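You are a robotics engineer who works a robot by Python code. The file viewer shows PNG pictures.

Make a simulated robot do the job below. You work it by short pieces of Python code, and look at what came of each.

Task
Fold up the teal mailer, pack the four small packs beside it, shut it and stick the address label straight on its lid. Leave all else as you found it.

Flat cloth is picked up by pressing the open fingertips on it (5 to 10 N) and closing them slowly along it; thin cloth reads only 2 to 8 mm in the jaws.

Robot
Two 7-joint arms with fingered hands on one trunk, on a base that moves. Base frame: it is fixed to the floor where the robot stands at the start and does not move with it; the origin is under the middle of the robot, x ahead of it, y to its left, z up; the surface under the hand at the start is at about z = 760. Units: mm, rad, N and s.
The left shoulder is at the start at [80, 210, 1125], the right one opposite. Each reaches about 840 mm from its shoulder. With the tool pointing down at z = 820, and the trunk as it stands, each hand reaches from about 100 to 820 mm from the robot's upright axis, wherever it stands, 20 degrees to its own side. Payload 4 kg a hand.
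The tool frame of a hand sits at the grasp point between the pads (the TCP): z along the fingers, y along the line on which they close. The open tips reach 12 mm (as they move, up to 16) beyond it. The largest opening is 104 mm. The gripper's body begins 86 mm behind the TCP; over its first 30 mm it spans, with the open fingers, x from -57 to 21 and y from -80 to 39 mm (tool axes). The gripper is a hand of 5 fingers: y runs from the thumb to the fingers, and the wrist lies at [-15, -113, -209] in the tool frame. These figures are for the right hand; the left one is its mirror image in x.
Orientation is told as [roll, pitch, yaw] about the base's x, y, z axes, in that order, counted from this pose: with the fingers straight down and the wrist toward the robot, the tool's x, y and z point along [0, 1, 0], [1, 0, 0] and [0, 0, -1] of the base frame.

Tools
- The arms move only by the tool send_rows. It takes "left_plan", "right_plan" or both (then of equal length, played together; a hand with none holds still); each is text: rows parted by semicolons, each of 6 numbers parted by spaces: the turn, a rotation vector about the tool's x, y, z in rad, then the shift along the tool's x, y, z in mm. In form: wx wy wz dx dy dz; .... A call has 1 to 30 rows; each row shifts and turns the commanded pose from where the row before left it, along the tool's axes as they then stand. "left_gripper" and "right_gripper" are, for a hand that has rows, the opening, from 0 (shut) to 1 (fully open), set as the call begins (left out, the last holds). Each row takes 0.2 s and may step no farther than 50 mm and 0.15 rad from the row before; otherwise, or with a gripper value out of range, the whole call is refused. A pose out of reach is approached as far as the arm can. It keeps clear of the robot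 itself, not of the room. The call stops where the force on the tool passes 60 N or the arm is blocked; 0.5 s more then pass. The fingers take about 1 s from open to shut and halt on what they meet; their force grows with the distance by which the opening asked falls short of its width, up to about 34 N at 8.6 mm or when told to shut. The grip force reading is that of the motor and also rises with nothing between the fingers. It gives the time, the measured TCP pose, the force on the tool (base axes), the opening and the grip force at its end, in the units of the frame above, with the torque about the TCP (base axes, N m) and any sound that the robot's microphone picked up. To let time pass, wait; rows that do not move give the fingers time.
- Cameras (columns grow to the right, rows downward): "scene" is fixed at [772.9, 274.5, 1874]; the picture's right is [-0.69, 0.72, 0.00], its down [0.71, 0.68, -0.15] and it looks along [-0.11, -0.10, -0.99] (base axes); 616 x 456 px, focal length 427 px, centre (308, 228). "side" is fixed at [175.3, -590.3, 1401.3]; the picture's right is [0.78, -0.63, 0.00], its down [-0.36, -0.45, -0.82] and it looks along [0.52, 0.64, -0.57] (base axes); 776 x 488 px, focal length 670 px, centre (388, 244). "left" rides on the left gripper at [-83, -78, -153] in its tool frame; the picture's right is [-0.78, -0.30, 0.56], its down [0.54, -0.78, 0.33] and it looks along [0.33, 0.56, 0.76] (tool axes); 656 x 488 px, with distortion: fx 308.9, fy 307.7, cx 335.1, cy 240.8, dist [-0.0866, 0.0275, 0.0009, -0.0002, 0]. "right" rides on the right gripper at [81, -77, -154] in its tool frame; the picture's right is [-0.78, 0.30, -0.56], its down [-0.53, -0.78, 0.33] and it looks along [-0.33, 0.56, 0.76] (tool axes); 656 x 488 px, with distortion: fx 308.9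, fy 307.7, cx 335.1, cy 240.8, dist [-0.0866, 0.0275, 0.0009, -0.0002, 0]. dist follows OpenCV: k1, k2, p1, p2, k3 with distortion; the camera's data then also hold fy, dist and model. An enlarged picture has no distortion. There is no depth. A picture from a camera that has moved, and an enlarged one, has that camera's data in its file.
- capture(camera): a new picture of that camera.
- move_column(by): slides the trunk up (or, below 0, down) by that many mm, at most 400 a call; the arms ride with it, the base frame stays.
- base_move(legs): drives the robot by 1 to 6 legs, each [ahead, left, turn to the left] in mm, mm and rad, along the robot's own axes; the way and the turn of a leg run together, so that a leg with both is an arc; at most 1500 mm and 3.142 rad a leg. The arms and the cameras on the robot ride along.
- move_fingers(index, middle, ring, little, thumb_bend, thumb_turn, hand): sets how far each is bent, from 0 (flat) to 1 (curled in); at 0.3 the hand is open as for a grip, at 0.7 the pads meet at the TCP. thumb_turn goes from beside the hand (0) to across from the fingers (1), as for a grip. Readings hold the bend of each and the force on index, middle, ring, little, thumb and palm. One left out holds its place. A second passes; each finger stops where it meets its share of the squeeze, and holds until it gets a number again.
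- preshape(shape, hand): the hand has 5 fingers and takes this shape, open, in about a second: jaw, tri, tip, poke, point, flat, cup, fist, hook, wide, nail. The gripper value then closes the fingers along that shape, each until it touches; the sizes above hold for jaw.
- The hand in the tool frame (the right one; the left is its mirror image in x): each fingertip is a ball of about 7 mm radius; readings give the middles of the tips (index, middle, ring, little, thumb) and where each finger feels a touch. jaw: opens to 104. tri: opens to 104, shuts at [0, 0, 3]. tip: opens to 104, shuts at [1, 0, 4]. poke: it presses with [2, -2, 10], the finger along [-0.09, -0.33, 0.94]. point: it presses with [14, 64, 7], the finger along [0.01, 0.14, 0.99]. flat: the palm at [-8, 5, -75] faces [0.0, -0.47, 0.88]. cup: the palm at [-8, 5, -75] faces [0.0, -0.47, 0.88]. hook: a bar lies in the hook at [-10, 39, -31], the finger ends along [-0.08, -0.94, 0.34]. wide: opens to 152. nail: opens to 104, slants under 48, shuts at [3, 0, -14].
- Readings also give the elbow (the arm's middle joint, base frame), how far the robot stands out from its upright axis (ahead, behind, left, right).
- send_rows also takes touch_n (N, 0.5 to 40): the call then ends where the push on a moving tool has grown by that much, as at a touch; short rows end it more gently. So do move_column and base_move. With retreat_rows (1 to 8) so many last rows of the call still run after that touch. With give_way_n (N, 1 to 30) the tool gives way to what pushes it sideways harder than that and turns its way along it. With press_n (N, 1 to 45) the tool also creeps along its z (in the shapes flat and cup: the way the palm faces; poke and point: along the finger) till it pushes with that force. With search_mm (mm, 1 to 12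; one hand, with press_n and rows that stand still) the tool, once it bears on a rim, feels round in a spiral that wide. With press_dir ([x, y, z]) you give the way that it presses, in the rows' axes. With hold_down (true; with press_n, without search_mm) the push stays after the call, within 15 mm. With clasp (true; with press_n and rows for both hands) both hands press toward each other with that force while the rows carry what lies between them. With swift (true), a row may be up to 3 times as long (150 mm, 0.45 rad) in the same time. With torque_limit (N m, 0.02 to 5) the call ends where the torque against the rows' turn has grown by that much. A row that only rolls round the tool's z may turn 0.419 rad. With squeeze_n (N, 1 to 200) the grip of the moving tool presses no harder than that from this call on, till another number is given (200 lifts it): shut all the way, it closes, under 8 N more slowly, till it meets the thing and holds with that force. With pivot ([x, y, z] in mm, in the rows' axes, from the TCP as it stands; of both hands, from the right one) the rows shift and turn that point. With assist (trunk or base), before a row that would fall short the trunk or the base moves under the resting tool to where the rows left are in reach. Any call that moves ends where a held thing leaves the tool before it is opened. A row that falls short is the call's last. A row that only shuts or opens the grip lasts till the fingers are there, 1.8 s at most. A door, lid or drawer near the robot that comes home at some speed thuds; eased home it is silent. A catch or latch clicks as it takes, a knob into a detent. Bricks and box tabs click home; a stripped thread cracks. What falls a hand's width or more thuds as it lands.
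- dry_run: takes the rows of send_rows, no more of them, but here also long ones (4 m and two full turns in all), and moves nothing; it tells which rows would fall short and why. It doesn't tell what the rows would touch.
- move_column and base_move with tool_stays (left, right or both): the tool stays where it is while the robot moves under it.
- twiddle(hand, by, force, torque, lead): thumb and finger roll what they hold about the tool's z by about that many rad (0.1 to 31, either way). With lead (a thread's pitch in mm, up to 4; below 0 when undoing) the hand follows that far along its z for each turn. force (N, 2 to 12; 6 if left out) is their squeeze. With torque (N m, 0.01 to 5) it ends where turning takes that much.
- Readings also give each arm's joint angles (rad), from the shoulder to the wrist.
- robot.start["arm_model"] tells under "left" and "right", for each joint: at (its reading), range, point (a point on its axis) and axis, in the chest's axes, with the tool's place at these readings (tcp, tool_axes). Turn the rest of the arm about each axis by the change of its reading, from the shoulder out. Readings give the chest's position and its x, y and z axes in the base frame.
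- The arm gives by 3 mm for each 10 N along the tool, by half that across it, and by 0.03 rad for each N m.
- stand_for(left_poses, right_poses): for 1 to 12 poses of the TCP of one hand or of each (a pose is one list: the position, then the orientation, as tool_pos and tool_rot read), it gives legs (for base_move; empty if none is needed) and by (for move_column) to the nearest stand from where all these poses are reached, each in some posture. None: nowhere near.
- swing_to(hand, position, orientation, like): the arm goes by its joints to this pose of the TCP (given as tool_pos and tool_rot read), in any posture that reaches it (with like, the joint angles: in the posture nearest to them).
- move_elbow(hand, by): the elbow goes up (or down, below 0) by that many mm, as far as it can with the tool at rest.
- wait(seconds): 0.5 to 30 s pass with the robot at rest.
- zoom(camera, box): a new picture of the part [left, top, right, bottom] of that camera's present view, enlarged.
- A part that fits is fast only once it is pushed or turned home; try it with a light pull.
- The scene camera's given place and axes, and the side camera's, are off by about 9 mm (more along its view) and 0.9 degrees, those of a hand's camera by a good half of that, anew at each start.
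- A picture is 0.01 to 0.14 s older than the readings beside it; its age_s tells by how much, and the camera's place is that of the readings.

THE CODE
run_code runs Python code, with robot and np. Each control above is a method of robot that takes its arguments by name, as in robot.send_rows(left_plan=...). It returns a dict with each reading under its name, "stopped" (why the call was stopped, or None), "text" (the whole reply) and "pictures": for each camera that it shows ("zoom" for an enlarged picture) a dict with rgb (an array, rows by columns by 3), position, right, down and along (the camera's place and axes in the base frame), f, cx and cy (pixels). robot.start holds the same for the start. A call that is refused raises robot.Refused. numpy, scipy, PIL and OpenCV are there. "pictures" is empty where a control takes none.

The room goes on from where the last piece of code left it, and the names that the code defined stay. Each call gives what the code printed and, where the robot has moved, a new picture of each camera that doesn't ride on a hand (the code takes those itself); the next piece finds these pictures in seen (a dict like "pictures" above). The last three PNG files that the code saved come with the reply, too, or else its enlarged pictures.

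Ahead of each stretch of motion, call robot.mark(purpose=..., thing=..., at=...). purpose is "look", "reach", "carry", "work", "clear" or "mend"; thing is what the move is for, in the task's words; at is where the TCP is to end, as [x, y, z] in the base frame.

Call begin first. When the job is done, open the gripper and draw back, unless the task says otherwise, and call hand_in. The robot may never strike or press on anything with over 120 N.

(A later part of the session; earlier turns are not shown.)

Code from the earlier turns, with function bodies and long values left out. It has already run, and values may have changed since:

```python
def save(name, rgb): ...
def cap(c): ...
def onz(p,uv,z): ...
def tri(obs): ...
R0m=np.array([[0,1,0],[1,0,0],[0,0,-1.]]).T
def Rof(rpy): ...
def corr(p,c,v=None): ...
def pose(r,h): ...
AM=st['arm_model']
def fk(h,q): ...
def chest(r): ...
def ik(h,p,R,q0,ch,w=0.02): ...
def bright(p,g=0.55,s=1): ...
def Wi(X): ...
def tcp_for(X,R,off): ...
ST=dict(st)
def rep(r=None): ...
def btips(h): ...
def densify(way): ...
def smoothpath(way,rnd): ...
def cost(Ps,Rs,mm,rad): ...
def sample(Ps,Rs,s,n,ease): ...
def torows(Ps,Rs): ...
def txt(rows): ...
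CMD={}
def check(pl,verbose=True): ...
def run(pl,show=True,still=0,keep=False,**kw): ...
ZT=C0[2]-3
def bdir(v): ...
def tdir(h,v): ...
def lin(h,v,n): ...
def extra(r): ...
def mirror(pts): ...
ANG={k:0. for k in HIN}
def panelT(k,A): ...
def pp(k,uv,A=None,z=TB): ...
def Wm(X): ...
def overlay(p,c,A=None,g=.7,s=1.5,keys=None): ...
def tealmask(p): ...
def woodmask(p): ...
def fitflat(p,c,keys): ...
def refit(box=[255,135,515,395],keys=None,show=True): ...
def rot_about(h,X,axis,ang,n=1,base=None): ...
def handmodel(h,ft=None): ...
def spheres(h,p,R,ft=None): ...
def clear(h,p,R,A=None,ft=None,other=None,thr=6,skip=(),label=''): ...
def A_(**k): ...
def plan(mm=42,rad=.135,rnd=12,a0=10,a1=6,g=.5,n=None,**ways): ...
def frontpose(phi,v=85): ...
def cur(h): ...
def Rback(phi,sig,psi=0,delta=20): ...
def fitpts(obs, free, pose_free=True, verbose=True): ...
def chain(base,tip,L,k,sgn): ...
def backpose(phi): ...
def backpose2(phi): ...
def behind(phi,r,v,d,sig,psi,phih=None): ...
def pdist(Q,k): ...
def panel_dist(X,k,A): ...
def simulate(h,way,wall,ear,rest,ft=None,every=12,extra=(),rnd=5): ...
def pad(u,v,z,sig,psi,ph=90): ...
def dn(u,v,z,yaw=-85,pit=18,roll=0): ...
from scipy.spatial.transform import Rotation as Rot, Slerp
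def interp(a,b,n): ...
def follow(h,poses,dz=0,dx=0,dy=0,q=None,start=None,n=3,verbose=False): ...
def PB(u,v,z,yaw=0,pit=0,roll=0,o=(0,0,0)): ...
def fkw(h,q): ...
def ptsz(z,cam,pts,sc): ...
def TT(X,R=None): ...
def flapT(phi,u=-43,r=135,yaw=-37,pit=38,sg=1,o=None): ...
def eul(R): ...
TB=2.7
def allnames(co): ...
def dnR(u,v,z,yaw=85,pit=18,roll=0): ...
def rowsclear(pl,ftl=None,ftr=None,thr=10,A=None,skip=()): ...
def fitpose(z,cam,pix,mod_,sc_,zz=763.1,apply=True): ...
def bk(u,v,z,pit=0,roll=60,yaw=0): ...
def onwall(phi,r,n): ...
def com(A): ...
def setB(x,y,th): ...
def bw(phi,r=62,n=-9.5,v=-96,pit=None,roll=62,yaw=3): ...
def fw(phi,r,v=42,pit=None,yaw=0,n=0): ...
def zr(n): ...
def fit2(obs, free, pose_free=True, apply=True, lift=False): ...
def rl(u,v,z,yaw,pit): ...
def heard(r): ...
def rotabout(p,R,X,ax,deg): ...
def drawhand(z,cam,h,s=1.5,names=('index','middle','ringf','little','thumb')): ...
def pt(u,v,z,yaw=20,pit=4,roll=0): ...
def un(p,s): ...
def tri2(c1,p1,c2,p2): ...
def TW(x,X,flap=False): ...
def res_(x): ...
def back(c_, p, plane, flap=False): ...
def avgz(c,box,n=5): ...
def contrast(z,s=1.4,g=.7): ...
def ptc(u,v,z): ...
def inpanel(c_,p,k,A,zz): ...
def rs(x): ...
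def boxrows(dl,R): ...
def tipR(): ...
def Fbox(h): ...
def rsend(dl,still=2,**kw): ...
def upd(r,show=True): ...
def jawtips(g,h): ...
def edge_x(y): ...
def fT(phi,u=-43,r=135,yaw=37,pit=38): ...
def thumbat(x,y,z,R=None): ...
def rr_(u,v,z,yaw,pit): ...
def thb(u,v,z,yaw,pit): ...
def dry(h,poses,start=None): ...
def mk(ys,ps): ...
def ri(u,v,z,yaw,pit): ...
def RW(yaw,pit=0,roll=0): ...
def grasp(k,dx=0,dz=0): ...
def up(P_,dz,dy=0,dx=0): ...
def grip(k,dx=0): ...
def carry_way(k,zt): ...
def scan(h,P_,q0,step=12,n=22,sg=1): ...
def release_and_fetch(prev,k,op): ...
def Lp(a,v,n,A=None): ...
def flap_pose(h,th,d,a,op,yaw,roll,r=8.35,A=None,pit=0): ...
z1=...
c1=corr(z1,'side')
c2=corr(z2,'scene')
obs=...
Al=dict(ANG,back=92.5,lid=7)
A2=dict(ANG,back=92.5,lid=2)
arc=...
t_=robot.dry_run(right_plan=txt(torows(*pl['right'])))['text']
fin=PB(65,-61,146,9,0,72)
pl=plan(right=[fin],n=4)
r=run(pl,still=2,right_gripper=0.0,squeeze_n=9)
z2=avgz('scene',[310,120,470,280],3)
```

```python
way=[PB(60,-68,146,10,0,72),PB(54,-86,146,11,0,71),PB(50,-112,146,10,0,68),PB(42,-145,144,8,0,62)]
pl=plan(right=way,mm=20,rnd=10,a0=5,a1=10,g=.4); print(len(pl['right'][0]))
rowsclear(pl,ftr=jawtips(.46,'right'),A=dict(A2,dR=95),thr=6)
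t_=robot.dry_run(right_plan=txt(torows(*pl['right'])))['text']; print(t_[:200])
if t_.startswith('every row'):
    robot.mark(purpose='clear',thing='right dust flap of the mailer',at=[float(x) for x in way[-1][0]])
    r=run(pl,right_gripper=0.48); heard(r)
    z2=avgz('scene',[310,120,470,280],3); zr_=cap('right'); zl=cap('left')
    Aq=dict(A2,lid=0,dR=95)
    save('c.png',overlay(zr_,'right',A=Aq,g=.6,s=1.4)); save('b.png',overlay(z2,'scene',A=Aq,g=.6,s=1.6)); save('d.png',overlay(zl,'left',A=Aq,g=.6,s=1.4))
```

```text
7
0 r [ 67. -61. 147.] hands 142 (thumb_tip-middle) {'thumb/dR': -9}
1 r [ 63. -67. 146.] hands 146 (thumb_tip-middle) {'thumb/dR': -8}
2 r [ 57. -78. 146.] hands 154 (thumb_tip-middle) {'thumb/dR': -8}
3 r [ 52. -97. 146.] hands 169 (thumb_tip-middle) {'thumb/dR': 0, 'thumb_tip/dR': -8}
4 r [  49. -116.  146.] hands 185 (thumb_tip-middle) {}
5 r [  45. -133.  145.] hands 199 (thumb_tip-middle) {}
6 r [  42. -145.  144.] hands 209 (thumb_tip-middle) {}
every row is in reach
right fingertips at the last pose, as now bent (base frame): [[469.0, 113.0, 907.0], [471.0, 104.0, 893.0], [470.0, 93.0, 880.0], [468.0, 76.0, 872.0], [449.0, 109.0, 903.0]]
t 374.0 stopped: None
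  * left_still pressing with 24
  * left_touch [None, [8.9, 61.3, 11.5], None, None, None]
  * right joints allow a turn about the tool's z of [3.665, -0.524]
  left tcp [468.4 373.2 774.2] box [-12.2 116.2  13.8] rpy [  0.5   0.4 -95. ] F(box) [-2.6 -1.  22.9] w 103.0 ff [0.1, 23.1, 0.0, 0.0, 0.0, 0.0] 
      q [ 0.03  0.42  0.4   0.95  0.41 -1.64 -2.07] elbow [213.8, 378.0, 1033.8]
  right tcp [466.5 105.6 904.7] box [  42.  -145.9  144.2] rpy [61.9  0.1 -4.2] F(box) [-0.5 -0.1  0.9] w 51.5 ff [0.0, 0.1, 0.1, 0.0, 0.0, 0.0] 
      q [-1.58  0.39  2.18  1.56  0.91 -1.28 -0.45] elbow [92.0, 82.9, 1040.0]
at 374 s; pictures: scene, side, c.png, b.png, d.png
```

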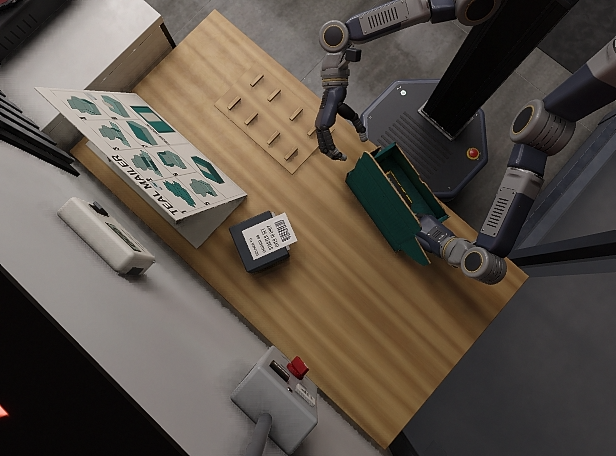

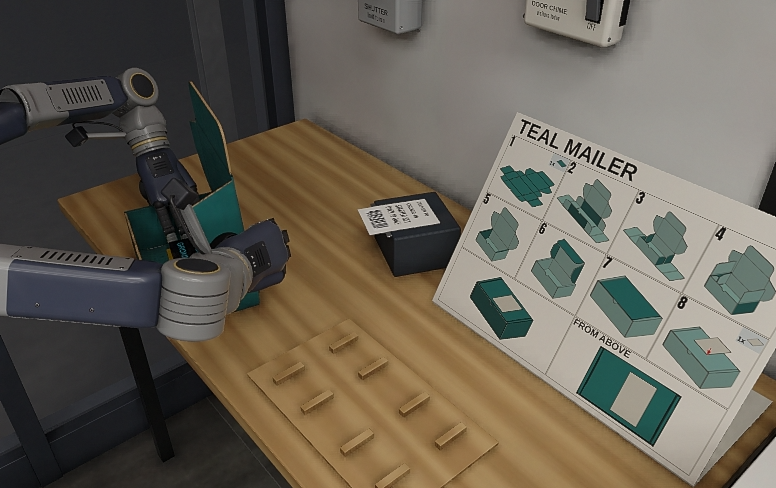

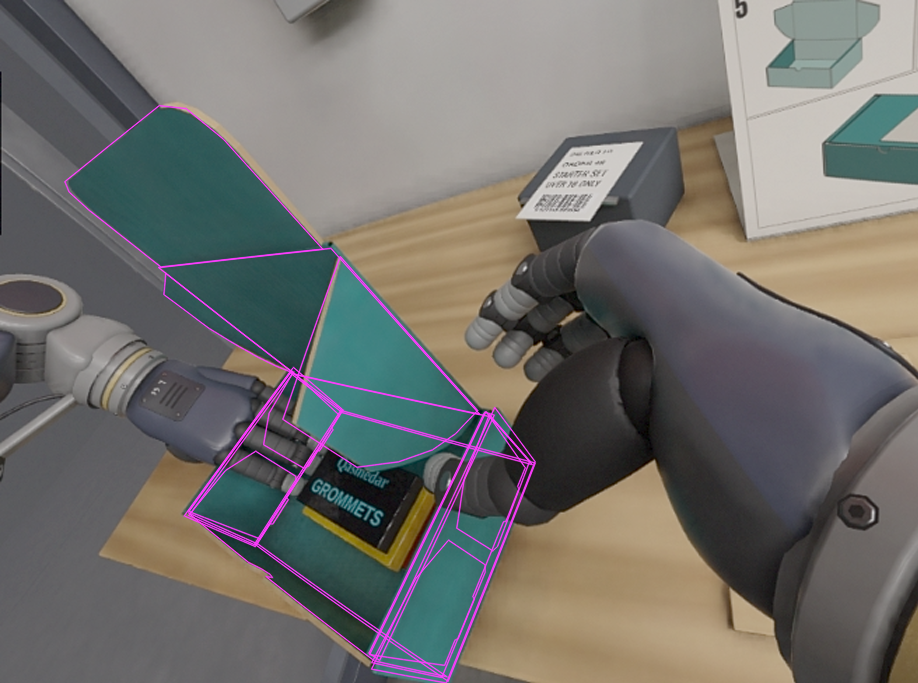

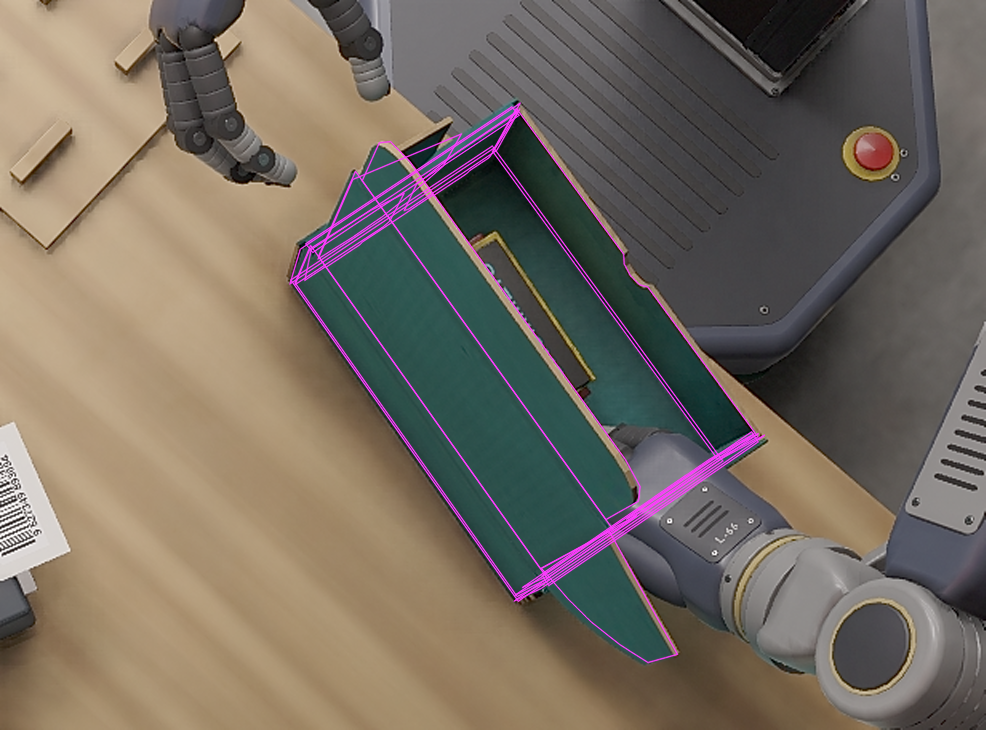

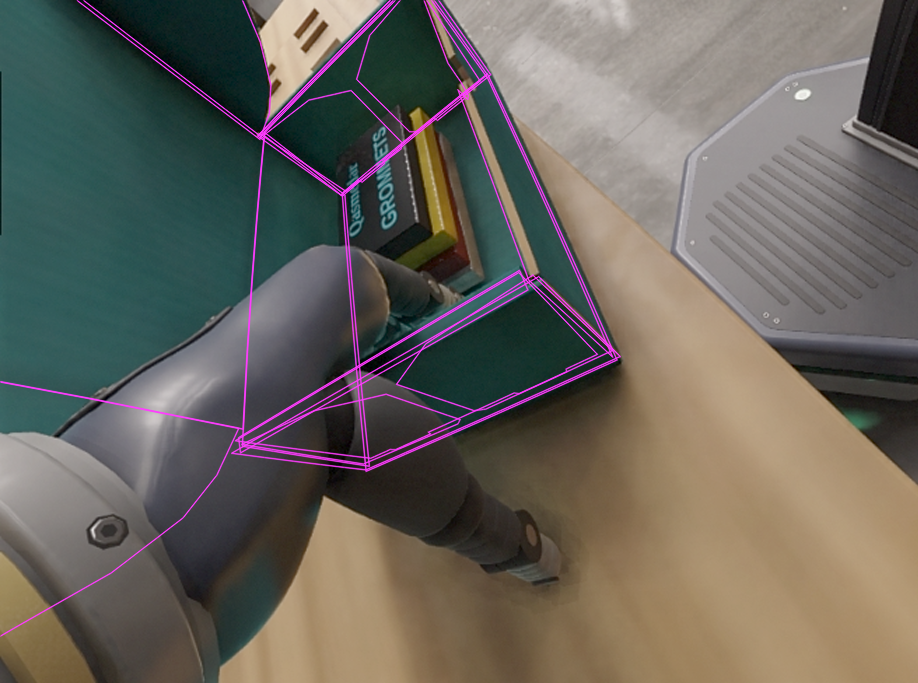

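```python
z2=avgz('scene',[345,130,405,190],6); zl=avgz('left',[110,0,330,160],4); zr2=avgz('right',[180,150,400,400],4)
save('a.png',bright(z2,.55,1.6)); save('b.png',bright(zl,.55,1.6)); save('c.png',bright(zr2,.55,1.6))
```

```text
at 374 s; pictures: a.png, b.png, c.png
```

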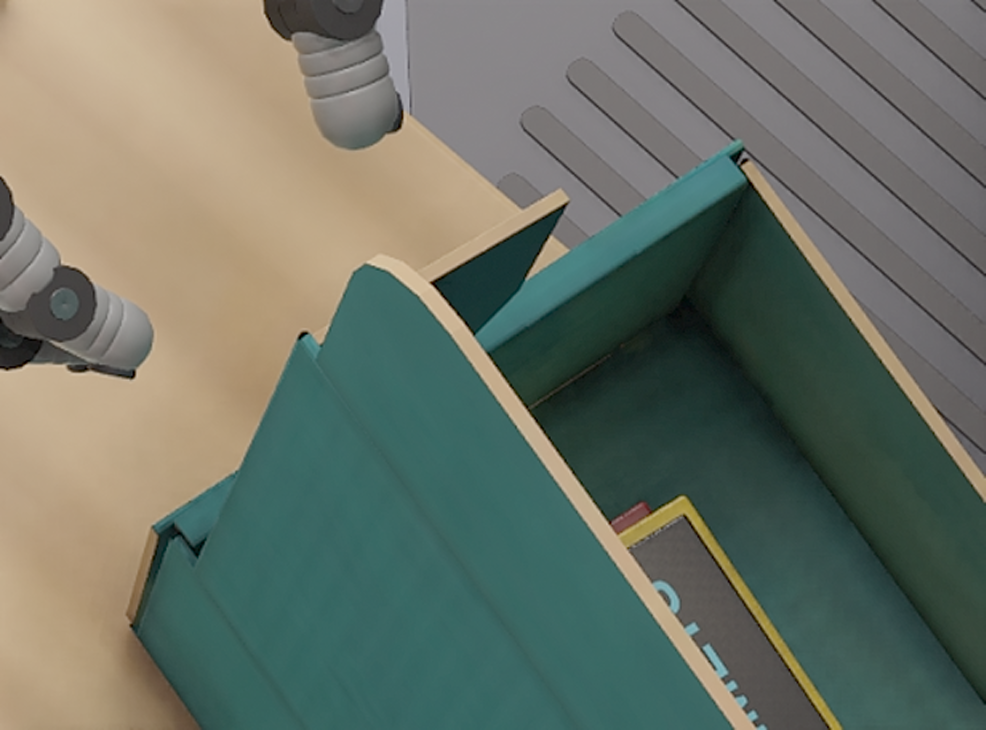

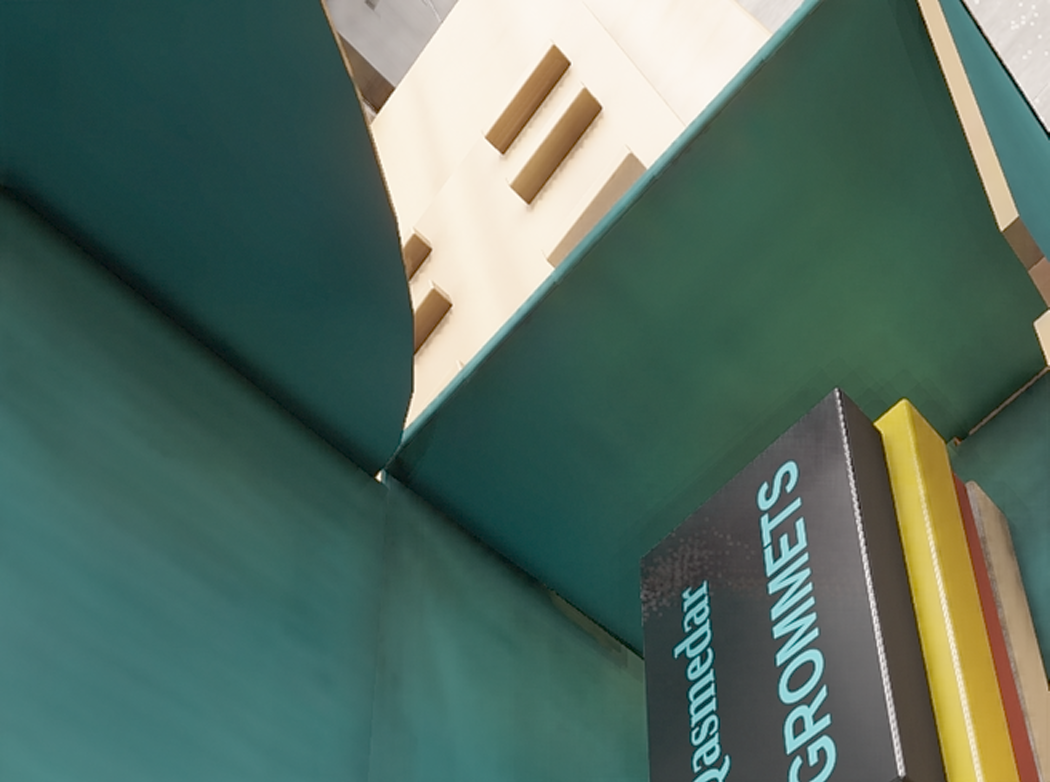

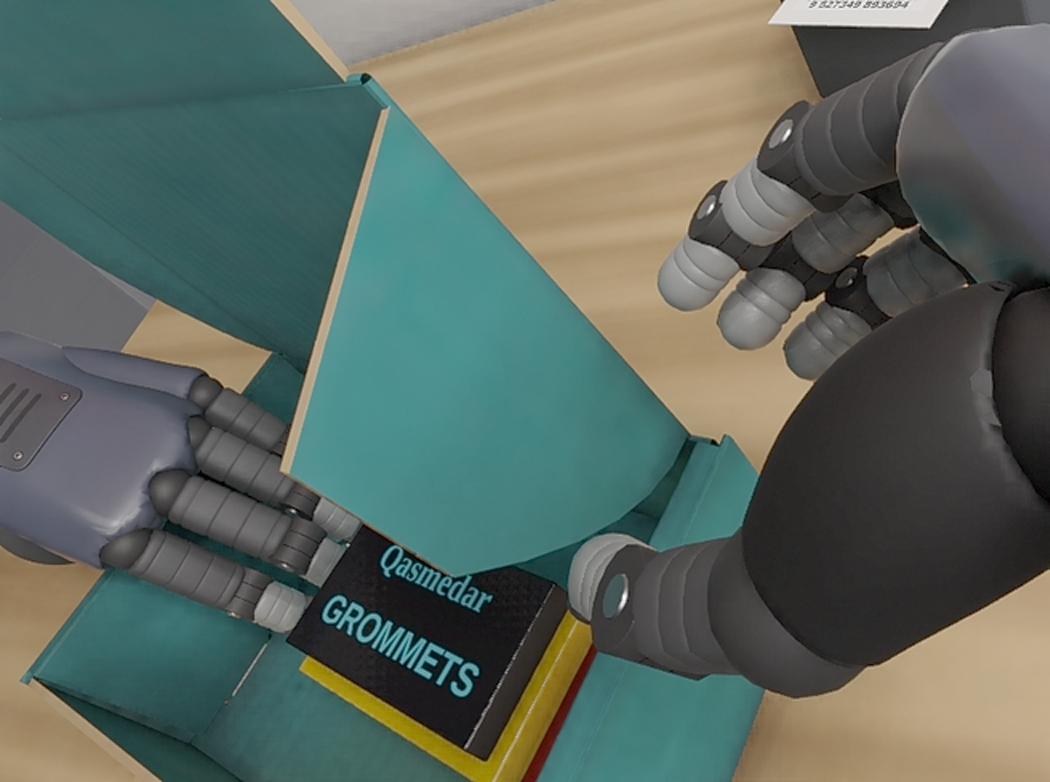

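```python
c2=corr(z2,'scene'); cr=corr(zr2,'right'); cl=corr(zl,'left')
def T2(a,b): 
    out=tri([(c2,un(a,1.6)),(cr,un(b,1.6))]); return out
for nm,a,b in [('flap corner',(564,196),(286,473)),('lid corner',(305,337),(366,80)),('outer wall back top',(155,528),(724,437)),('flap root top',(318,337),(385,110))]:
    o=T2(a,b); X=o[0] if isinstance(o,tuple) else o
    print(nm,Wi(X).round(1), o[1] if isinstance(o,tuple) else '')
for nm,px,z in [('spine inner front',(746,186),77),('spine inner mid',(492,353),77),('spine inner back',(196,543),77),('spine outer front',(738,142),78),('spine outer mid',(530,277),78),('flap corner',(564,196),183.5),('flap edge',(425,275),200),('lid corner',(305,337),215.6),('lid root',(196,556),76)]:
    print(nm,Wi(onz(c2,un(px,1.6),ZT+z)).round(1))
```

```text
flap corner [  -2.  -104.1  182.4] [array([-0.3,  0.1]), array([-0.3,  0.2])]
lid corner [  61.8 -102.2  216.3] [array([-0.7,  0. ]), array([-0.6,  0.3])]
outer wall back top [  72.  -113.5   77.7] [array([1.7, 0.1]), array([ 1.1, -0.7])]
flap root top [  59.3 -102.6  210.4] [array([-4.7,  0.3]), array([-3.9,  2.2])]
spine inner front [ -68.7 -105.2   77. ]
spine inner mid [  -5.4 -105.6   77. ]
spine inner back [  67.2 -106.7   77. ]
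spine outer front [ -72.4 -113.6   78. ]
spine outer mid [ -20.7 -114.1   78. ]
flap corner [  -1.7 -103.8  183.5]
flap edge [  32.9 -102.6  200. ]
lid corner [  61.5 -102.2  215.6]
lid root [  68.5 -104.7   76. ]
at 374 s; pictures: none, as the robot has not moved
```

```python
ANG.update(back=92.5,lid=0.3,dR=88.5,dL=0)
print(chest(ST))
print(np.array(AM['left']['range']) if isinstance(AM['left'],dict) and 'range' in AM['left'] else AM['left'])
```

```text
(array([  28.6,  171.2, 1313.1]), array([[ 1.,  0., -0.],
       [ 0.,  1., -0.],
       [ 0.,  0.,  1.]]))
[[-1.87  1.87]
 [-1.15  2.16]
 [-2.57  2.57]
 [ 0.03  2.57]
 [-2.86  2.86]
 [-2.01  2.01]
 [-3.    3.  ]]
at 374 s; pictures: none, as the robot has not moved
```

```python
def larc(roll,y0=2,y1=15):
    Al=dict(ANG,back=92.5,lid=7)
    pre=flap_pose('left',0,49,62,0.46,y0,roll,r=22,A=ANG)
    a1=[flap_pose('left',th,d,a,0.46,y0+(y1-y0)*min(1,th/90),roll,A=dict(ANG,lid=l),r=rr) for th,d,a,l,rr in ((0,50,62,7,14),(15,51,63,7,10),(30,52,64,7,8.35),(45,52,65,7,8.35),(58,51,67,6,8.35),(74,49,70,4,8.35),(90,47,74,2,8.35),(106,47,78,1,8.35),(124,47,82,0,8.35))]
    return pre,a1
for roll in (72,60,50):
    pre,a1=larc(roll)
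    way=[PB(-12,120,60,-83,0,0),PB(-14,135,108,-78,0,0),PB(-5,215,125,-50,0,-roll*.4),PB(70,225,135,-15,0,-roll*.8),PB(115,205,138,-2,0,-roll),pre]+a1[::2]+[PB(65,61,158,-9,0,-roll)]
    for dz in (0,-60,-110):
        o,q=follow('left',way,dz=dz); print(roll,dz,[(e,y,j,float(m)) for e,y,j,m in o])
for yaw in (0,15,30):
  for dz in (0,-60,-110):
    wayR=[PB(-30,-160,135,10,0,45),PB(-52,-110,108,yaw*.5+5,8,15),PB(-45,-40,102,yaw,8,0),PB(-5,5,90,yaw,0,0),PB(2,10,62,yaw,0,0)]
    o,q=follow('right',wayR,dz=dz); print('R',yaw,dz,[(e,y,j,float(m)) for e,y,j,m in o],q.round(2))
```

```text
72 0 [(0, 489, 6, 0.24), (0, 505, 6, 0.13), (0, 622, 6, 0.12), (23, 668, 4, 0.0), (35, 661, 4, 0.0), (27, 628, 4, 0.0), (9, 607, 4, 0.0), (2, 616, 4, 0.07), (0, 612, 4, 0.24), (0, 597, 6, 0.25), (0, 571, 6, 0.25), (0, 546, 6, 0.34)]
72 -60 [(0, 489, 6, 0.08), (0, 505, 6, 0.0), (0, 622, 6, 0.02), (1, 678, 4, 0.06), (7, 673, 4, 0.0), (0, 640, 4, 0.38), (0, 608, 6, 0.41), (0, 616, 6, 0.32), (0, 613, 6, 0.27), (0, 597, 6, 0.26), (0, 571, 6, 0.31), (0, 546, 6, 0.43)]
72 -110 [(0, 489, 6, 0.0), (0, 505, 6, 0.0), (0, 622, 6, 0.03), (0, 679, 6, 0.27), (0, 674, 4, 0.32), (0, 640, 6, 0.5), (0, 608, 6, 0.49), (0, 616, 6, 0.4), (0, 613, 6, 0.36), (0, 597, 6, 0.36), (0, 571, 6, 0.42), (0, 546, 6, 0.55)]
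60 0 [(0, 489, 6, 0.24), (0, 505, 6, 0.13), (0, 615, 6, 0.12), (0, 661, 4, 0.08), (7, 656, 4, 0.0), (0, 626, 4, 0.36), (0, 594, 4, 0.47), (0, 602, 6, 0.37), (0, 598, 6, 0.31), (0, 584, 6, 0.28), (0, 557, 6, 0.31), (0, 533, 6, 0.42)]
60 -60 [(0, 489, 6, 0.08), (0, 505, 6, 0.0), (0, 615, 6, 0.02), (0, 661, 6, 0.29), (0, 657, 4, 0.39), (0, 626, 6, 0.47), (0, 594, 6, 0.45), (0, 602, 6, 0.36), (0, 598, 6, 0.31), (0, 584, 6, 0.3), (0, 557, 6, 0.35), (0, 533, 6, 0.47)]
60 -110 [(0, 489, 6, 0.0), (0, 505, 6, 0.0), (0, 615, 6, 0.04), (0, 661, 6, 0.31), (0, 657, 6, 0.48), (0, 626, 6, 0.56), (0, 594, 6, 0.54), (0, 602, 6, 0.45), (0, 598, 6, 0.41), (0, 584, 6, 0.41), (0, 557, 6, 0.47), (0, 533, 6, 0.58)]
50 0 [(0, 489, 6, 0.24), (0, 505, 6, 0.13), (0, 609, 6, 0.12), (0, 644, 6, 0.4), (0, 639, 4, 0.36), (0, 608, 6, 0.54), (0, 576, 6, 0.5), (0, 584, 6, 0.4), (0, 581, 6, 0.35), (0, 566, 6, 0.32), (0, 541, 6, 0.36), (0, 516, 6, 0.47)]
50 -60 [(0, 489, 6, 0.08), (0, 505, 6, 0.0), (0, 609, 6, 0.02), (0, 644, 6, 0.3), (0, 639, 6, 0.46), (0, 608, 6, 0.5), (0, 576, 6, 0.47), (0, 584, 6, 0.38), (0, 581, 6, 0.34), (0, 566, 6, 0.32), (0, 541, 6, 0.37), (0, 516, 6, 0.48)]
50 -110 [(0, 489, 6, 0.0), (0, 505, 6, 0.0), (0, 609, 6, 0.06), (0, 644, 6, 0.34), (0, 639, 6, 0.52), (0, 608, 6, 0.59), (0, 576, 6, 0.56), (0, 584, 6, 0.48), (0, 581, 6, 0.44), (0, 566, 6, 0.43), (0, 541, 6, 0.49), (0, 516, 6, 0.59)]
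R 0 0 [(0, 178, 3, 0.12), (0, 237, 1, 0.07), (0, 250, 1, 0.14), (0, 272, 3, 0.13), (0, 275, 3, 0.18)] [-1.39  1.33  2.39  1.12  0.36  0.29 -1.73]
R 0 -60 [(0, 182, 3, 0.21), (0, 241, 1, 0.03), (0, 255, 1, 0.17), (0, 272, 3, 0.06), (0, 275, 3, 0.09)] [-1.37  1.55  2.47  1.3   0.1   0.26 -1.65]
R 0 -110 [(0, 172, 1, 0.21), (0, 242, 1, 0.0), (0, 247, 3, 0.17), (0, 272, 3, 0.02), (0, 275, 3, 0.06)] [-1.36  1.72  2.5   1.4  -0.03  0.28 -1.64]
R 15 0 [(0, 178, 3, 0.12), (0, 235, 3, 0.08), (0, 249, 1, 0.14), (0, 259, 3, 0.06), (0, 254, 3, 0.07)] [-1.32  1.38  2.49  1.22 -0.04  0.02 -1.66]
R 15 -60 [(0, 182, 3, 0.21), (0, 239, 1, 0.04), (0, 254, 1, 0.14), (0, 259, 3, 0.04), (0, 252, 3, 0.04)] [-1.32  1.59  2.53  1.39 -0.33  0.01 -1.5 ]
R 15 -110 [(0, 172, 1, 0.21), (0, 239, 1, 0.0), (0, 249, 1, 0.13), (0, 251, 3, 0.0), (0, 246, 3, 0.01)] [-1.3   1.76  2.56  1.5  -0.55  0.04 -1.4 ]
R 30 0 [(0, 178, 3, 0.12), (0, 230, 3, 0.11), (0, 246, 1, 0.15), (0, 257, 3, 0.13), (0, 254, 3, 0.18)] [-1.35  1.33  2.39  1.28 -0.43 -0.25 -1.39]
R 30 -60 [(0, 182, 3, 0.21), (0, 234, 1, 0.06), (0, 251, 1, 0.12), (0, 260, 3, 0.18), (0, 258, 3, 0.23)] [-1.4   1.48  2.33  1.45 -0.67 -0.31 -1.2 ]
R 30 -110 [(0, 172, 1, 0.21), (0, 230, 1, 0.0), (0, 249, 1, 0.07), (0, 258, 3, 0.3), (0, 260, 3, 0.35)] [-1.47  1.56  2.22  1.56 -0.9  -0.4  -0.95]
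at 374 s; pictures: none, as the robot has not moved
```

```python
ch=chest(ST); q0=np.array(ST['right_joint angles'])
def fkw(h,q):
    a,b,pts,_=fk(h,q); return ch[0]+ch[1]@a, ch[1]@b, pts@ch[1].T+ch[0]
p_,R_,pts=fkw('right',q0); print(p_-np.array(ST['right_tool_pos']),pts[3].round(),pts[5].round())
for tgt in [PB(-50,-165,118,15,5,20),PB(-50,-150,112,15,5,10)]:
  for seed in ([-1.1,-0.25,0.8,1.8,0.4,-0.9,0.4],[-1.2,-0.4,0.5,1.9,0.0,-1.0,0.6]):
    q1,e,er,pts=ik('right',*tgt,np.array(seed),ch); print(q1.round(2),round(e,2),pts[3].round(),pts[5].round())
    for f in np.linspace(0,1,7):
        p_,R_,pts=fkw('right',q0+(q1-q0)*f); clear('right',p_,R_,thr=15,label='%.2f %s elbow %s'%(f,Wi(p_).round(),pts[3].round()))
wayR=[PB(-30,-160,135,10,0,45),PB(-52,-110,108,12,8,15),PB(-45,-40,102,15,8,0),PB(-5,5,90,15,0,0),PB(2,10,62,15,0,0)]
pl=plan(right=wayR,rnd=20); print(robot.dry_run(right_plan=txt(torows(*pl['right'])))['text'])
```

```text
[-1.74 -0.54  0.29] [  89.   84. 1040.] [338. -78. 990.]
[-0.93 -0.5   0.33  1.98 -0.04 -0.73  0.77] 0.03 [   5. -164. 1058.] [ 248.   14. 1059.]
0.00 [  40. -147.  145.] elbow [  89.   84. 1040.] hands 208 (index_tip-ringf) {}
0.17 [  74. -168.  153.] elbow [  95.   38. 1023.] hands 234 (thumb_tip-middle) {}
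0.33 [  92. -185.  157.] elbow [  93.   -9. 1014.] hands 254 (thumb_tip-middle) {}
0.50 [  91. -194.  156.] elbow [  82.  -56. 1014.] hands 262 (thumb_tip-middle) {}
0.67 [  69. -193.  147.] elbow [  62.  -99. 1021.] hands 255 (thumb_tip-middle) {}
0.83 [  22. -183.  132.] elbow [  36. -136. 1037.] hands 229 (index_tip-middle) {}
1.00 [ -50. -165.  118.] elbow [   5. -164. 1058.] hands 203 (index_tip-middle) {}
[-1.02 -0.52  0.38  1.98 -0.07 -0.73  0.85] 0.01 [  15. -176. 1061.] [ 247.   14. 1059.]
0.00 [  40. -147.  145.] elbow [  89.   84. 1040.] hands 208 (index_tip-ringf) {}
0.17 [  72. -166.  151.] elbow [  94.   37. 1023.] hands 232 (thumb_tip-middle) {}
0.33 [  89. -182.  155.] elbow [  92.  -11. 1014.] hands 251 (thumb_tip-middle) {}
0.50 [  88. -190.  154.] elbow [  82.  -59. 1014.] hands 257 (thumb_tip-middle) {}
0.67 [  67. -189.  146.] elbow [  65. -104. 1022.] hands 251 (thumb_tip-middle) {}
0.83 [  21. -179.  132.] elbow [  42. -144. 1038.] hands 226 (index_tip-middle) {}
1.00 [ -50. -165.  118.] elbow [  15. -176. 1061.] hands 203 (index_tip-middle) {}
[-1.11 -0.39  0.33  1.95 -0.33 -0.96  0.95] 0.03 [  43. -156. 1043.] [ 248.   63. 1065.]
0.00 [  40. -147.  145.] elbow [  89.   84. 1040.] hands 208 (index_tip-ringf) {}
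0.17 [  57. -151.  144.] elbow [  93.   43. 1025.] hands 212 (index_tip-ringf) {}
0.33 [  64. -160.  141.] elbow [  93.    0. 1015.] hands 219 (index_tip-ringf) {}
0.50 [  60. -167.  135.] elbow [  87.  -43. 1013.] hands 223 (index_tip-ringf) {}
0.67 [  43. -168.  128.] elbow [  76.  -84. 1017.] hands 218 (index_tip-ringf) {}
0.83 [   7. -162.  120.] elbow [  61. -122. 1027.] hands 203 (index_tip-middle) {}
1.00 [ -50. -150.  112.] elbow [  43. -156. 1043.] hands 187 (index_tip-middle) {}
[-1.13 -0.39  0.34  1.95 -0.33 -0.96  0.96] 0.01 [  44. -157. 1043.] [ 248.   63. 1065.]
0.00 [  40. -147.  145.] elbow [  89.   84. 1040.] hands 208 (index_tip-ringf) {}
0.17 [  56. -151.  144.] elbow [  93.   43. 1024.] hands 212 (index_tip-ringf) {}
0.33 [  63. -159.  140.] elbow [  92.    0. 1015.] hands 219 (index_tip-ringf) {}
0.50 [  60. -166.  135.] elbow [  87.  -43. 1013.] hands 222 (index_tip-ringf) {}
0.67 [  42. -167.  128.] elbow [  77.  -85. 1017.] hands 218 (index_tip-ringf) {}
0.83 [   7. -161.  120.] elbow [  62. -123. 1027.] hands 202 (index_tip-middle) {}
1.00 [ -50. -150.  112.] elbow [  44. -157. 1043.] hands 187 (index_tip-middle) {}
every row is in reach
right fingertips at the last pose, as now bent (base frame): [[491.0, 275.0, 818.0], [492.0, 258.0, 818.0], [494.0, 241.0, 822.0], [497.0, 227.0, 834.0], [426.0, 266.0, 819.0]]
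at 374 s; pictures: scene, side
```

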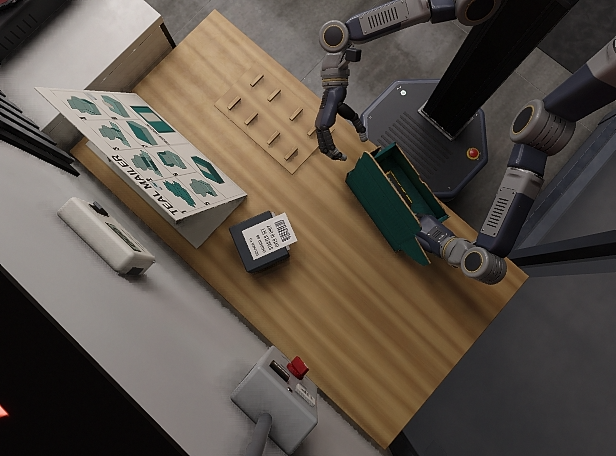

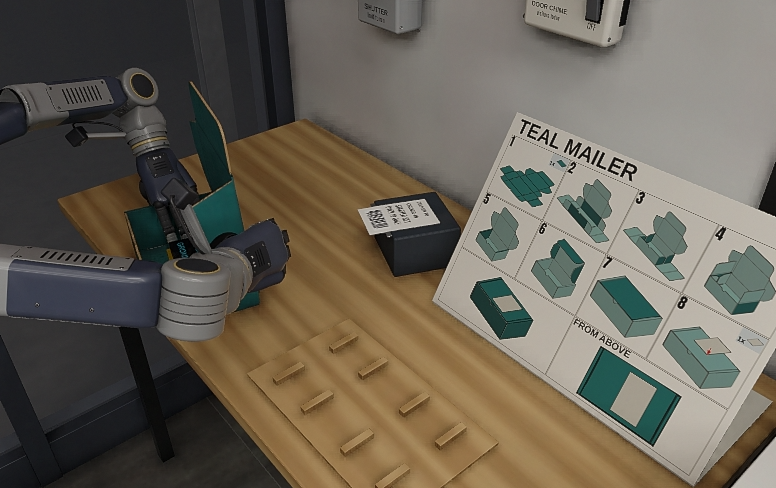

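```python
tgt=PB(-52,-160,116,15,5,12)
q1,e,er,pts=ik('right',*tgt,np.array([-1.11,-0.3,0.5,1.95,-0.3,-0.96,0.9]),ch); print(q1.round(2),e,pts[3].round())
for f in np.linspace(0,1,7):
    p_,R_,pts=fkw('right',q0+(q1-q0)*f); clear('right',p_,R_,thr=25,label='%.2f %s'%(f,Wi(p_).round()))
o=eul(tgt[1]); print(o, np.abs(Rof(o)-tgt[1]).max(), eul(pose(ST,'right')[1]), ST['right_tool_rot'])
```

```text
[-1.12 -0.45  0.36  1.98 -0.28 -0.91  0.96] 0.005232966168233864 [  37. -170. 1051.]
0.00 [  40. -147.  145.] hands 208 (index_tip-ringf) {}
0.17 [  60. -157.  146.] hands 219 (index_tip-ringf) {}
0.33 [  70. -168.  144.] hands 230 (index_tip-ringf) {}
0.50 [  67. -176.  141.] hands 236 (index_tip-ringf) {}
0.67 [  48. -177.  134.] hands 230 (index_tip-ringf) {}
0.83 [   9. -171.  125.] hands 213 (index_tip-middle) {}
1.00 [ -52. -160.  116.] hands 198 (index_tip-middle) {}
[15.  5. 12.] 1.2824261455050752 [ 8. -0. 62.] [1.08, 0.001, -0.073]
at 374 s; pictures: none, as the robot has not moved
```

```python
def rpy(R): return [float(x) for x in Rot.from_matrix(R@R0m.T).as_euler('xyz')]
print(rpy(pose(ST,'right')[1]),ST['right_tool_rot'],np.abs(Rof(rpy(tgt[1]))-tgt[1]).max())
endp=PB(1,8,64,12,0,0)
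robot.mark(purpose='reach',thing='stack of packs (to hold the mailer down)',at=[float(x) for x in endp[0]])
r=robot.swing_to(hand='right',position=[float(x) for x in tgt[0]],orientation=rpy(tgt[1]),like=[float(x) for x in q1]); CMD.clear(); upd(r,False); rep(r); heard(r)
wayR=[PB(-56,-105,106,15,6,4),PB(-44,-40,103,15,5,0),PB(-6,2,90,13,0,0),endp]
pl=plan(right=wayR,rnd=20); rowsclear(pl,ftr=jawtips(.3,'right'),thr=14); check(pl)
```

```text
[1.08, 0.001000000000000112, -0.07300000000000006] [1.08, 0.001, -0.073] 2.220446049250313e-16
t 377.4 stopped: None
  * left_still pressing with 24
  * left_touch [None, [7.8, 61.6, 11.7], None, None, None]
  left tcp [468.5 373.  774.4] box [-12.  116.   13.9] rpy [  0.5   0.5 -94.9] F(box) [-2.8 -0.5 23.3] w 103.0 ff [0.0, 23.0, 0.0, 0.1, 0.0, 0.0] 
      q [ 0.03  0.42  0.4   0.95  0.4  -1.64 -2.07] elbow [213.8, 378.0, 1033.8]
  right tcp [371.6 111.6 876.6] box [ -52.1 -159.9  116.1] rpy [12.1 -5.2  3. ] F(box) [ 0.1 -0.2 -0.4] w 51.0 ff [0.0, 0.0, 0.1, 0.0, 0.0, 0.0] 
      q [-1.2  -0.48  0.39  1.99 -0.29 -0.92  1.02] elbow [46.0, -179.4, 1055.4]
0 r [ -52. -160.  116.] hands 203 (index_tip-middle) {}
1 r [ -53. -145.  113.] hands 189 (index_tip-middle) {}
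2 r [ -54. -114.  108.] hands 159 (index-middle) {'index/dR': 9, 'middle/dR': 5}
3 r [-50. -74. 105.] hands 120 (index-middle) {'thumb_tip/front': 14, 'ringf/dR': 2, 'little/dR': -2}
4 r [-37. -36. 100.] hands 82 (index_tip-middle) {'thumb_tip/front': 14}
5 r [-18. -11.  92.] hands 55 (index_tip-middle) {}
6 r [-7.  1. 81.] hands 39 (index_tip-middle) {'ringf/lid': 11}
7 r [-2.  6. 71.] hands 31 (index_tip-middle) {'middle/lid': 10, 'ringf/lid': 6, 'little/lid': 12}
8 r [ 1.  8. 64.] hands 27 (index_tip-middle) {'middle/lid': 8, 'ringf/lid': 4, 'little/lid': 10}
right 8 rows; max err 0.0 0.0 elbow ymax 31.0 wrist ymax 250.0 elbow zmin 1014.0 q end [-1.08  0.33  0.28  1.21 -0.6  -1.12  0.95]
every row is in reach
right fingertips at the last pose, as now bent (base frame): [[491.0, 270.0, 819.0], [491.0, 253.0, 820.0], [492.0, 236.0, 824.0], [494.0, 222.0, 836.0], [425.0, 264.0, 821.0]]
at 377 s; pictures: scene, side
```

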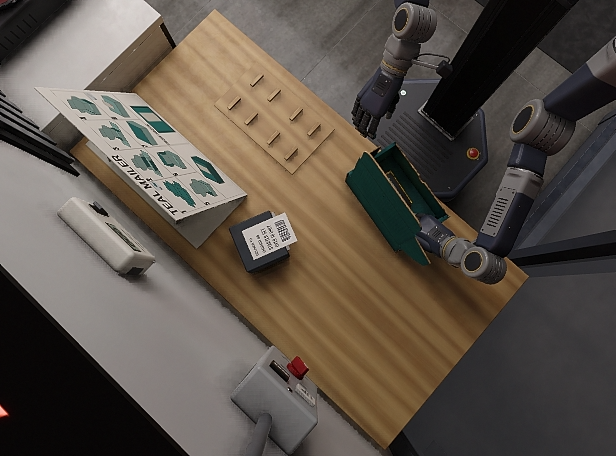

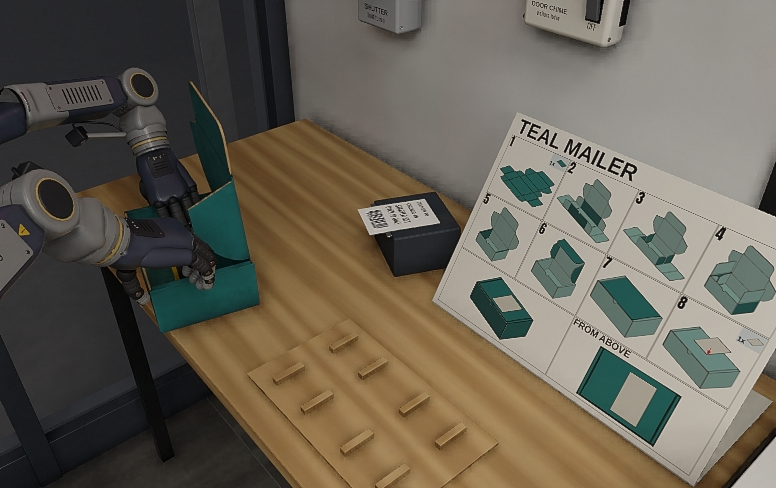

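```python
endp=PB(1,4,63,8,8,0)
wayR=[PB(-70,-110,106,12,10,4),PB(-64,-45,104,10,10,0),PB(-10,-2,94,8,9,0),endp]
pl=plan(right=wayR,rnd=20); rowsclear(pl,ftr=jawtips(.12,'right'),thr=14)
t_=robot.dry_run(right_plan=txt(torows(*pl['right'])))['text']; print(t_[:60])
zq=avgz('scene',[350,150,430,230],3); cq=corr(zq,'scene'); save('a.png',overlay(zq,'scene',g=.6,s=1.6))
```

```text
0 r [ -52. -160.  116.] hands 206 (index-middle) {}
1 r [ -56. -148.  114.] hands 195 (index-middle) {}
2 r [ -64. -123.  109.] hands 173 (index-middle) {}
3 r [-67. -85. 105.] hands 141 (index-middle) {}
4 r [-59. -49. 103.] hands 107 (index-middle) {'thumb_tip/front': 12}
5 r [-35. -22.  98.] hands 75 (index_tip-middle) {}
6 r [-16.  -7.  90.] hands 54 (index_tip-middle) {}
7 r [-6. -0. 78.] hands 42 (index_tip-middle) {}
8 r [-2.  2. 69.] hands 35 (index_tip-middle) {}
9 r [ 1.  4. 63.] hands 32 (index_tip-middle) {}
every row is in reach
right fingertips at the last pose, as
at 377 s; pictures: scene, side, a.png
```

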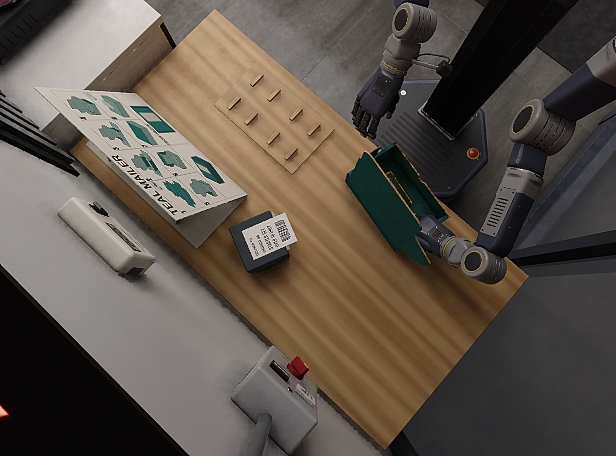

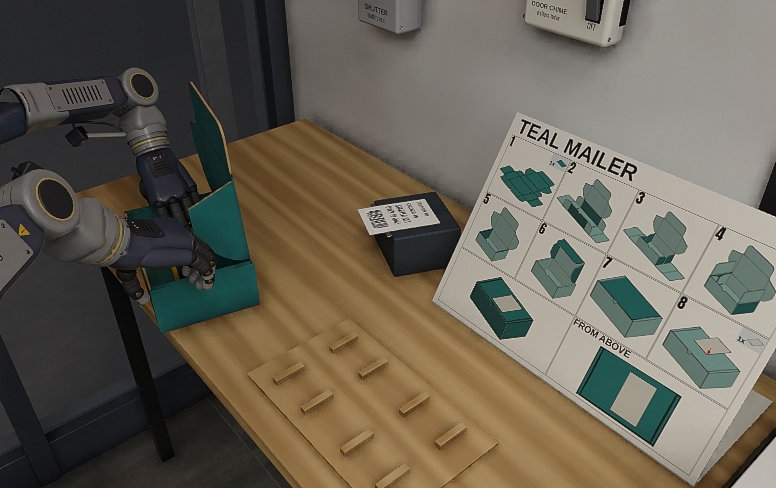

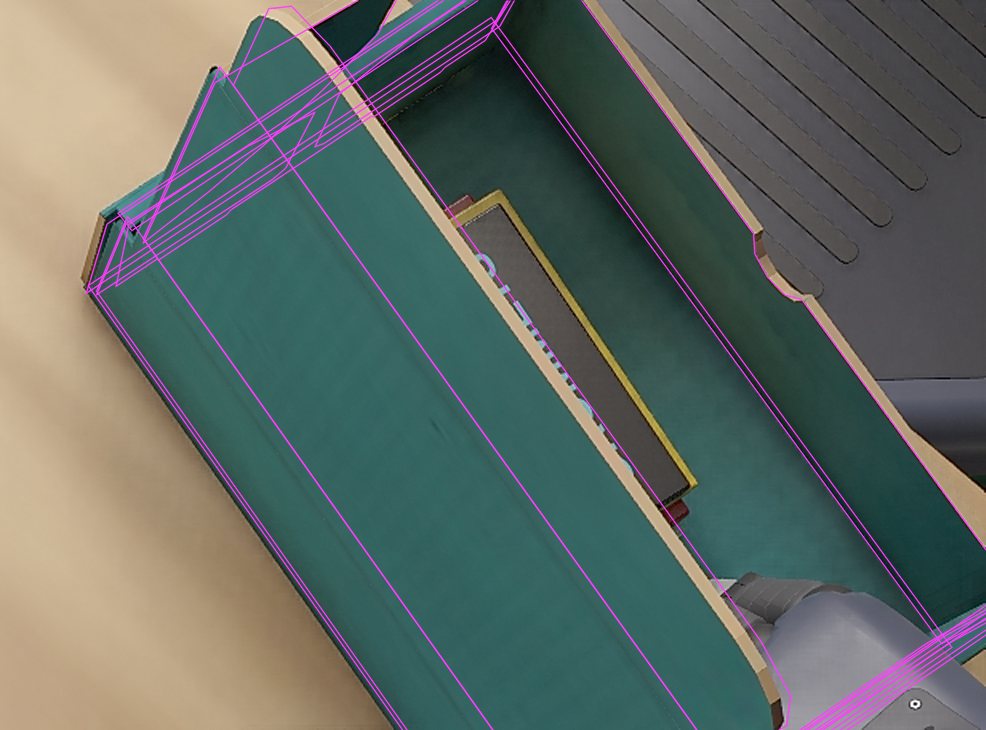

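```python
print(Wi(onz(cq,un((497,205),1.6),ZT+50)).round(1),Wi(onz(cq,un((687,490),1.6),ZT+50)).round(1))
robot.mark(purpose='reach',thing='stack of packs (to hold the mailer down)',at=[float(x) for x in endp[0]])
r=run(pl,right_gripper=0.12); heard(r); print(btips('right'))
save('d.png',bright(cap('left'),.6,1.4))
```

```text
[-25.5 -59.5  50. ] [-21.7  35.2  50. ]
t 379.6 stopped: None
  * left_still pressing with 24
  * left_touch [None, [8.4, 62.4, 11.6], None, None, None]
  * right_touch [None, None, None, None, [2.7, -17.5, 11.5]]
  * right joints allow a turn about the tool's z of [0.873, -3.142]
  left tcp [468.2 373.4 774.4] box [-12.4 116.4  13.9] rpy [  0.5   0.5 -94.9] F(box) [-1.8 -0.9 22.3] w 103.1 ff [0.0, 22.5, 0.1, 0.0, 0.0, 0.1] 
      q [ 0.03  0.42  0.4   0.95  0.41 -1.64 -2.07] elbow [214.0, 374.4, 1032.6]
  right tcp [456.2 263.3 825.7] box [-1.1  6.2 65.2] rpy [ 0.2 -7.8 -4. ] F(box) [-2.2 -1.6  7.9] w 14.0 ff [0.0, 0.0, 0.1, 0.0, 7.5, 0.0] 
      q [-1.1   0.27  0.19  1.23 -0.76 -1.12  1.19] elbow [134.0, 17.2, 1018.3]
[[ 11.5  14.8  63.4]
 [ 14.2  -2.4  63.3]
 [ 16.7 -19.8  66.7]
 [ 19.  -32.8  79.1]
 [-14.8   3.   59.8]]
at 380 s; pictures: scene, side, d.png
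```

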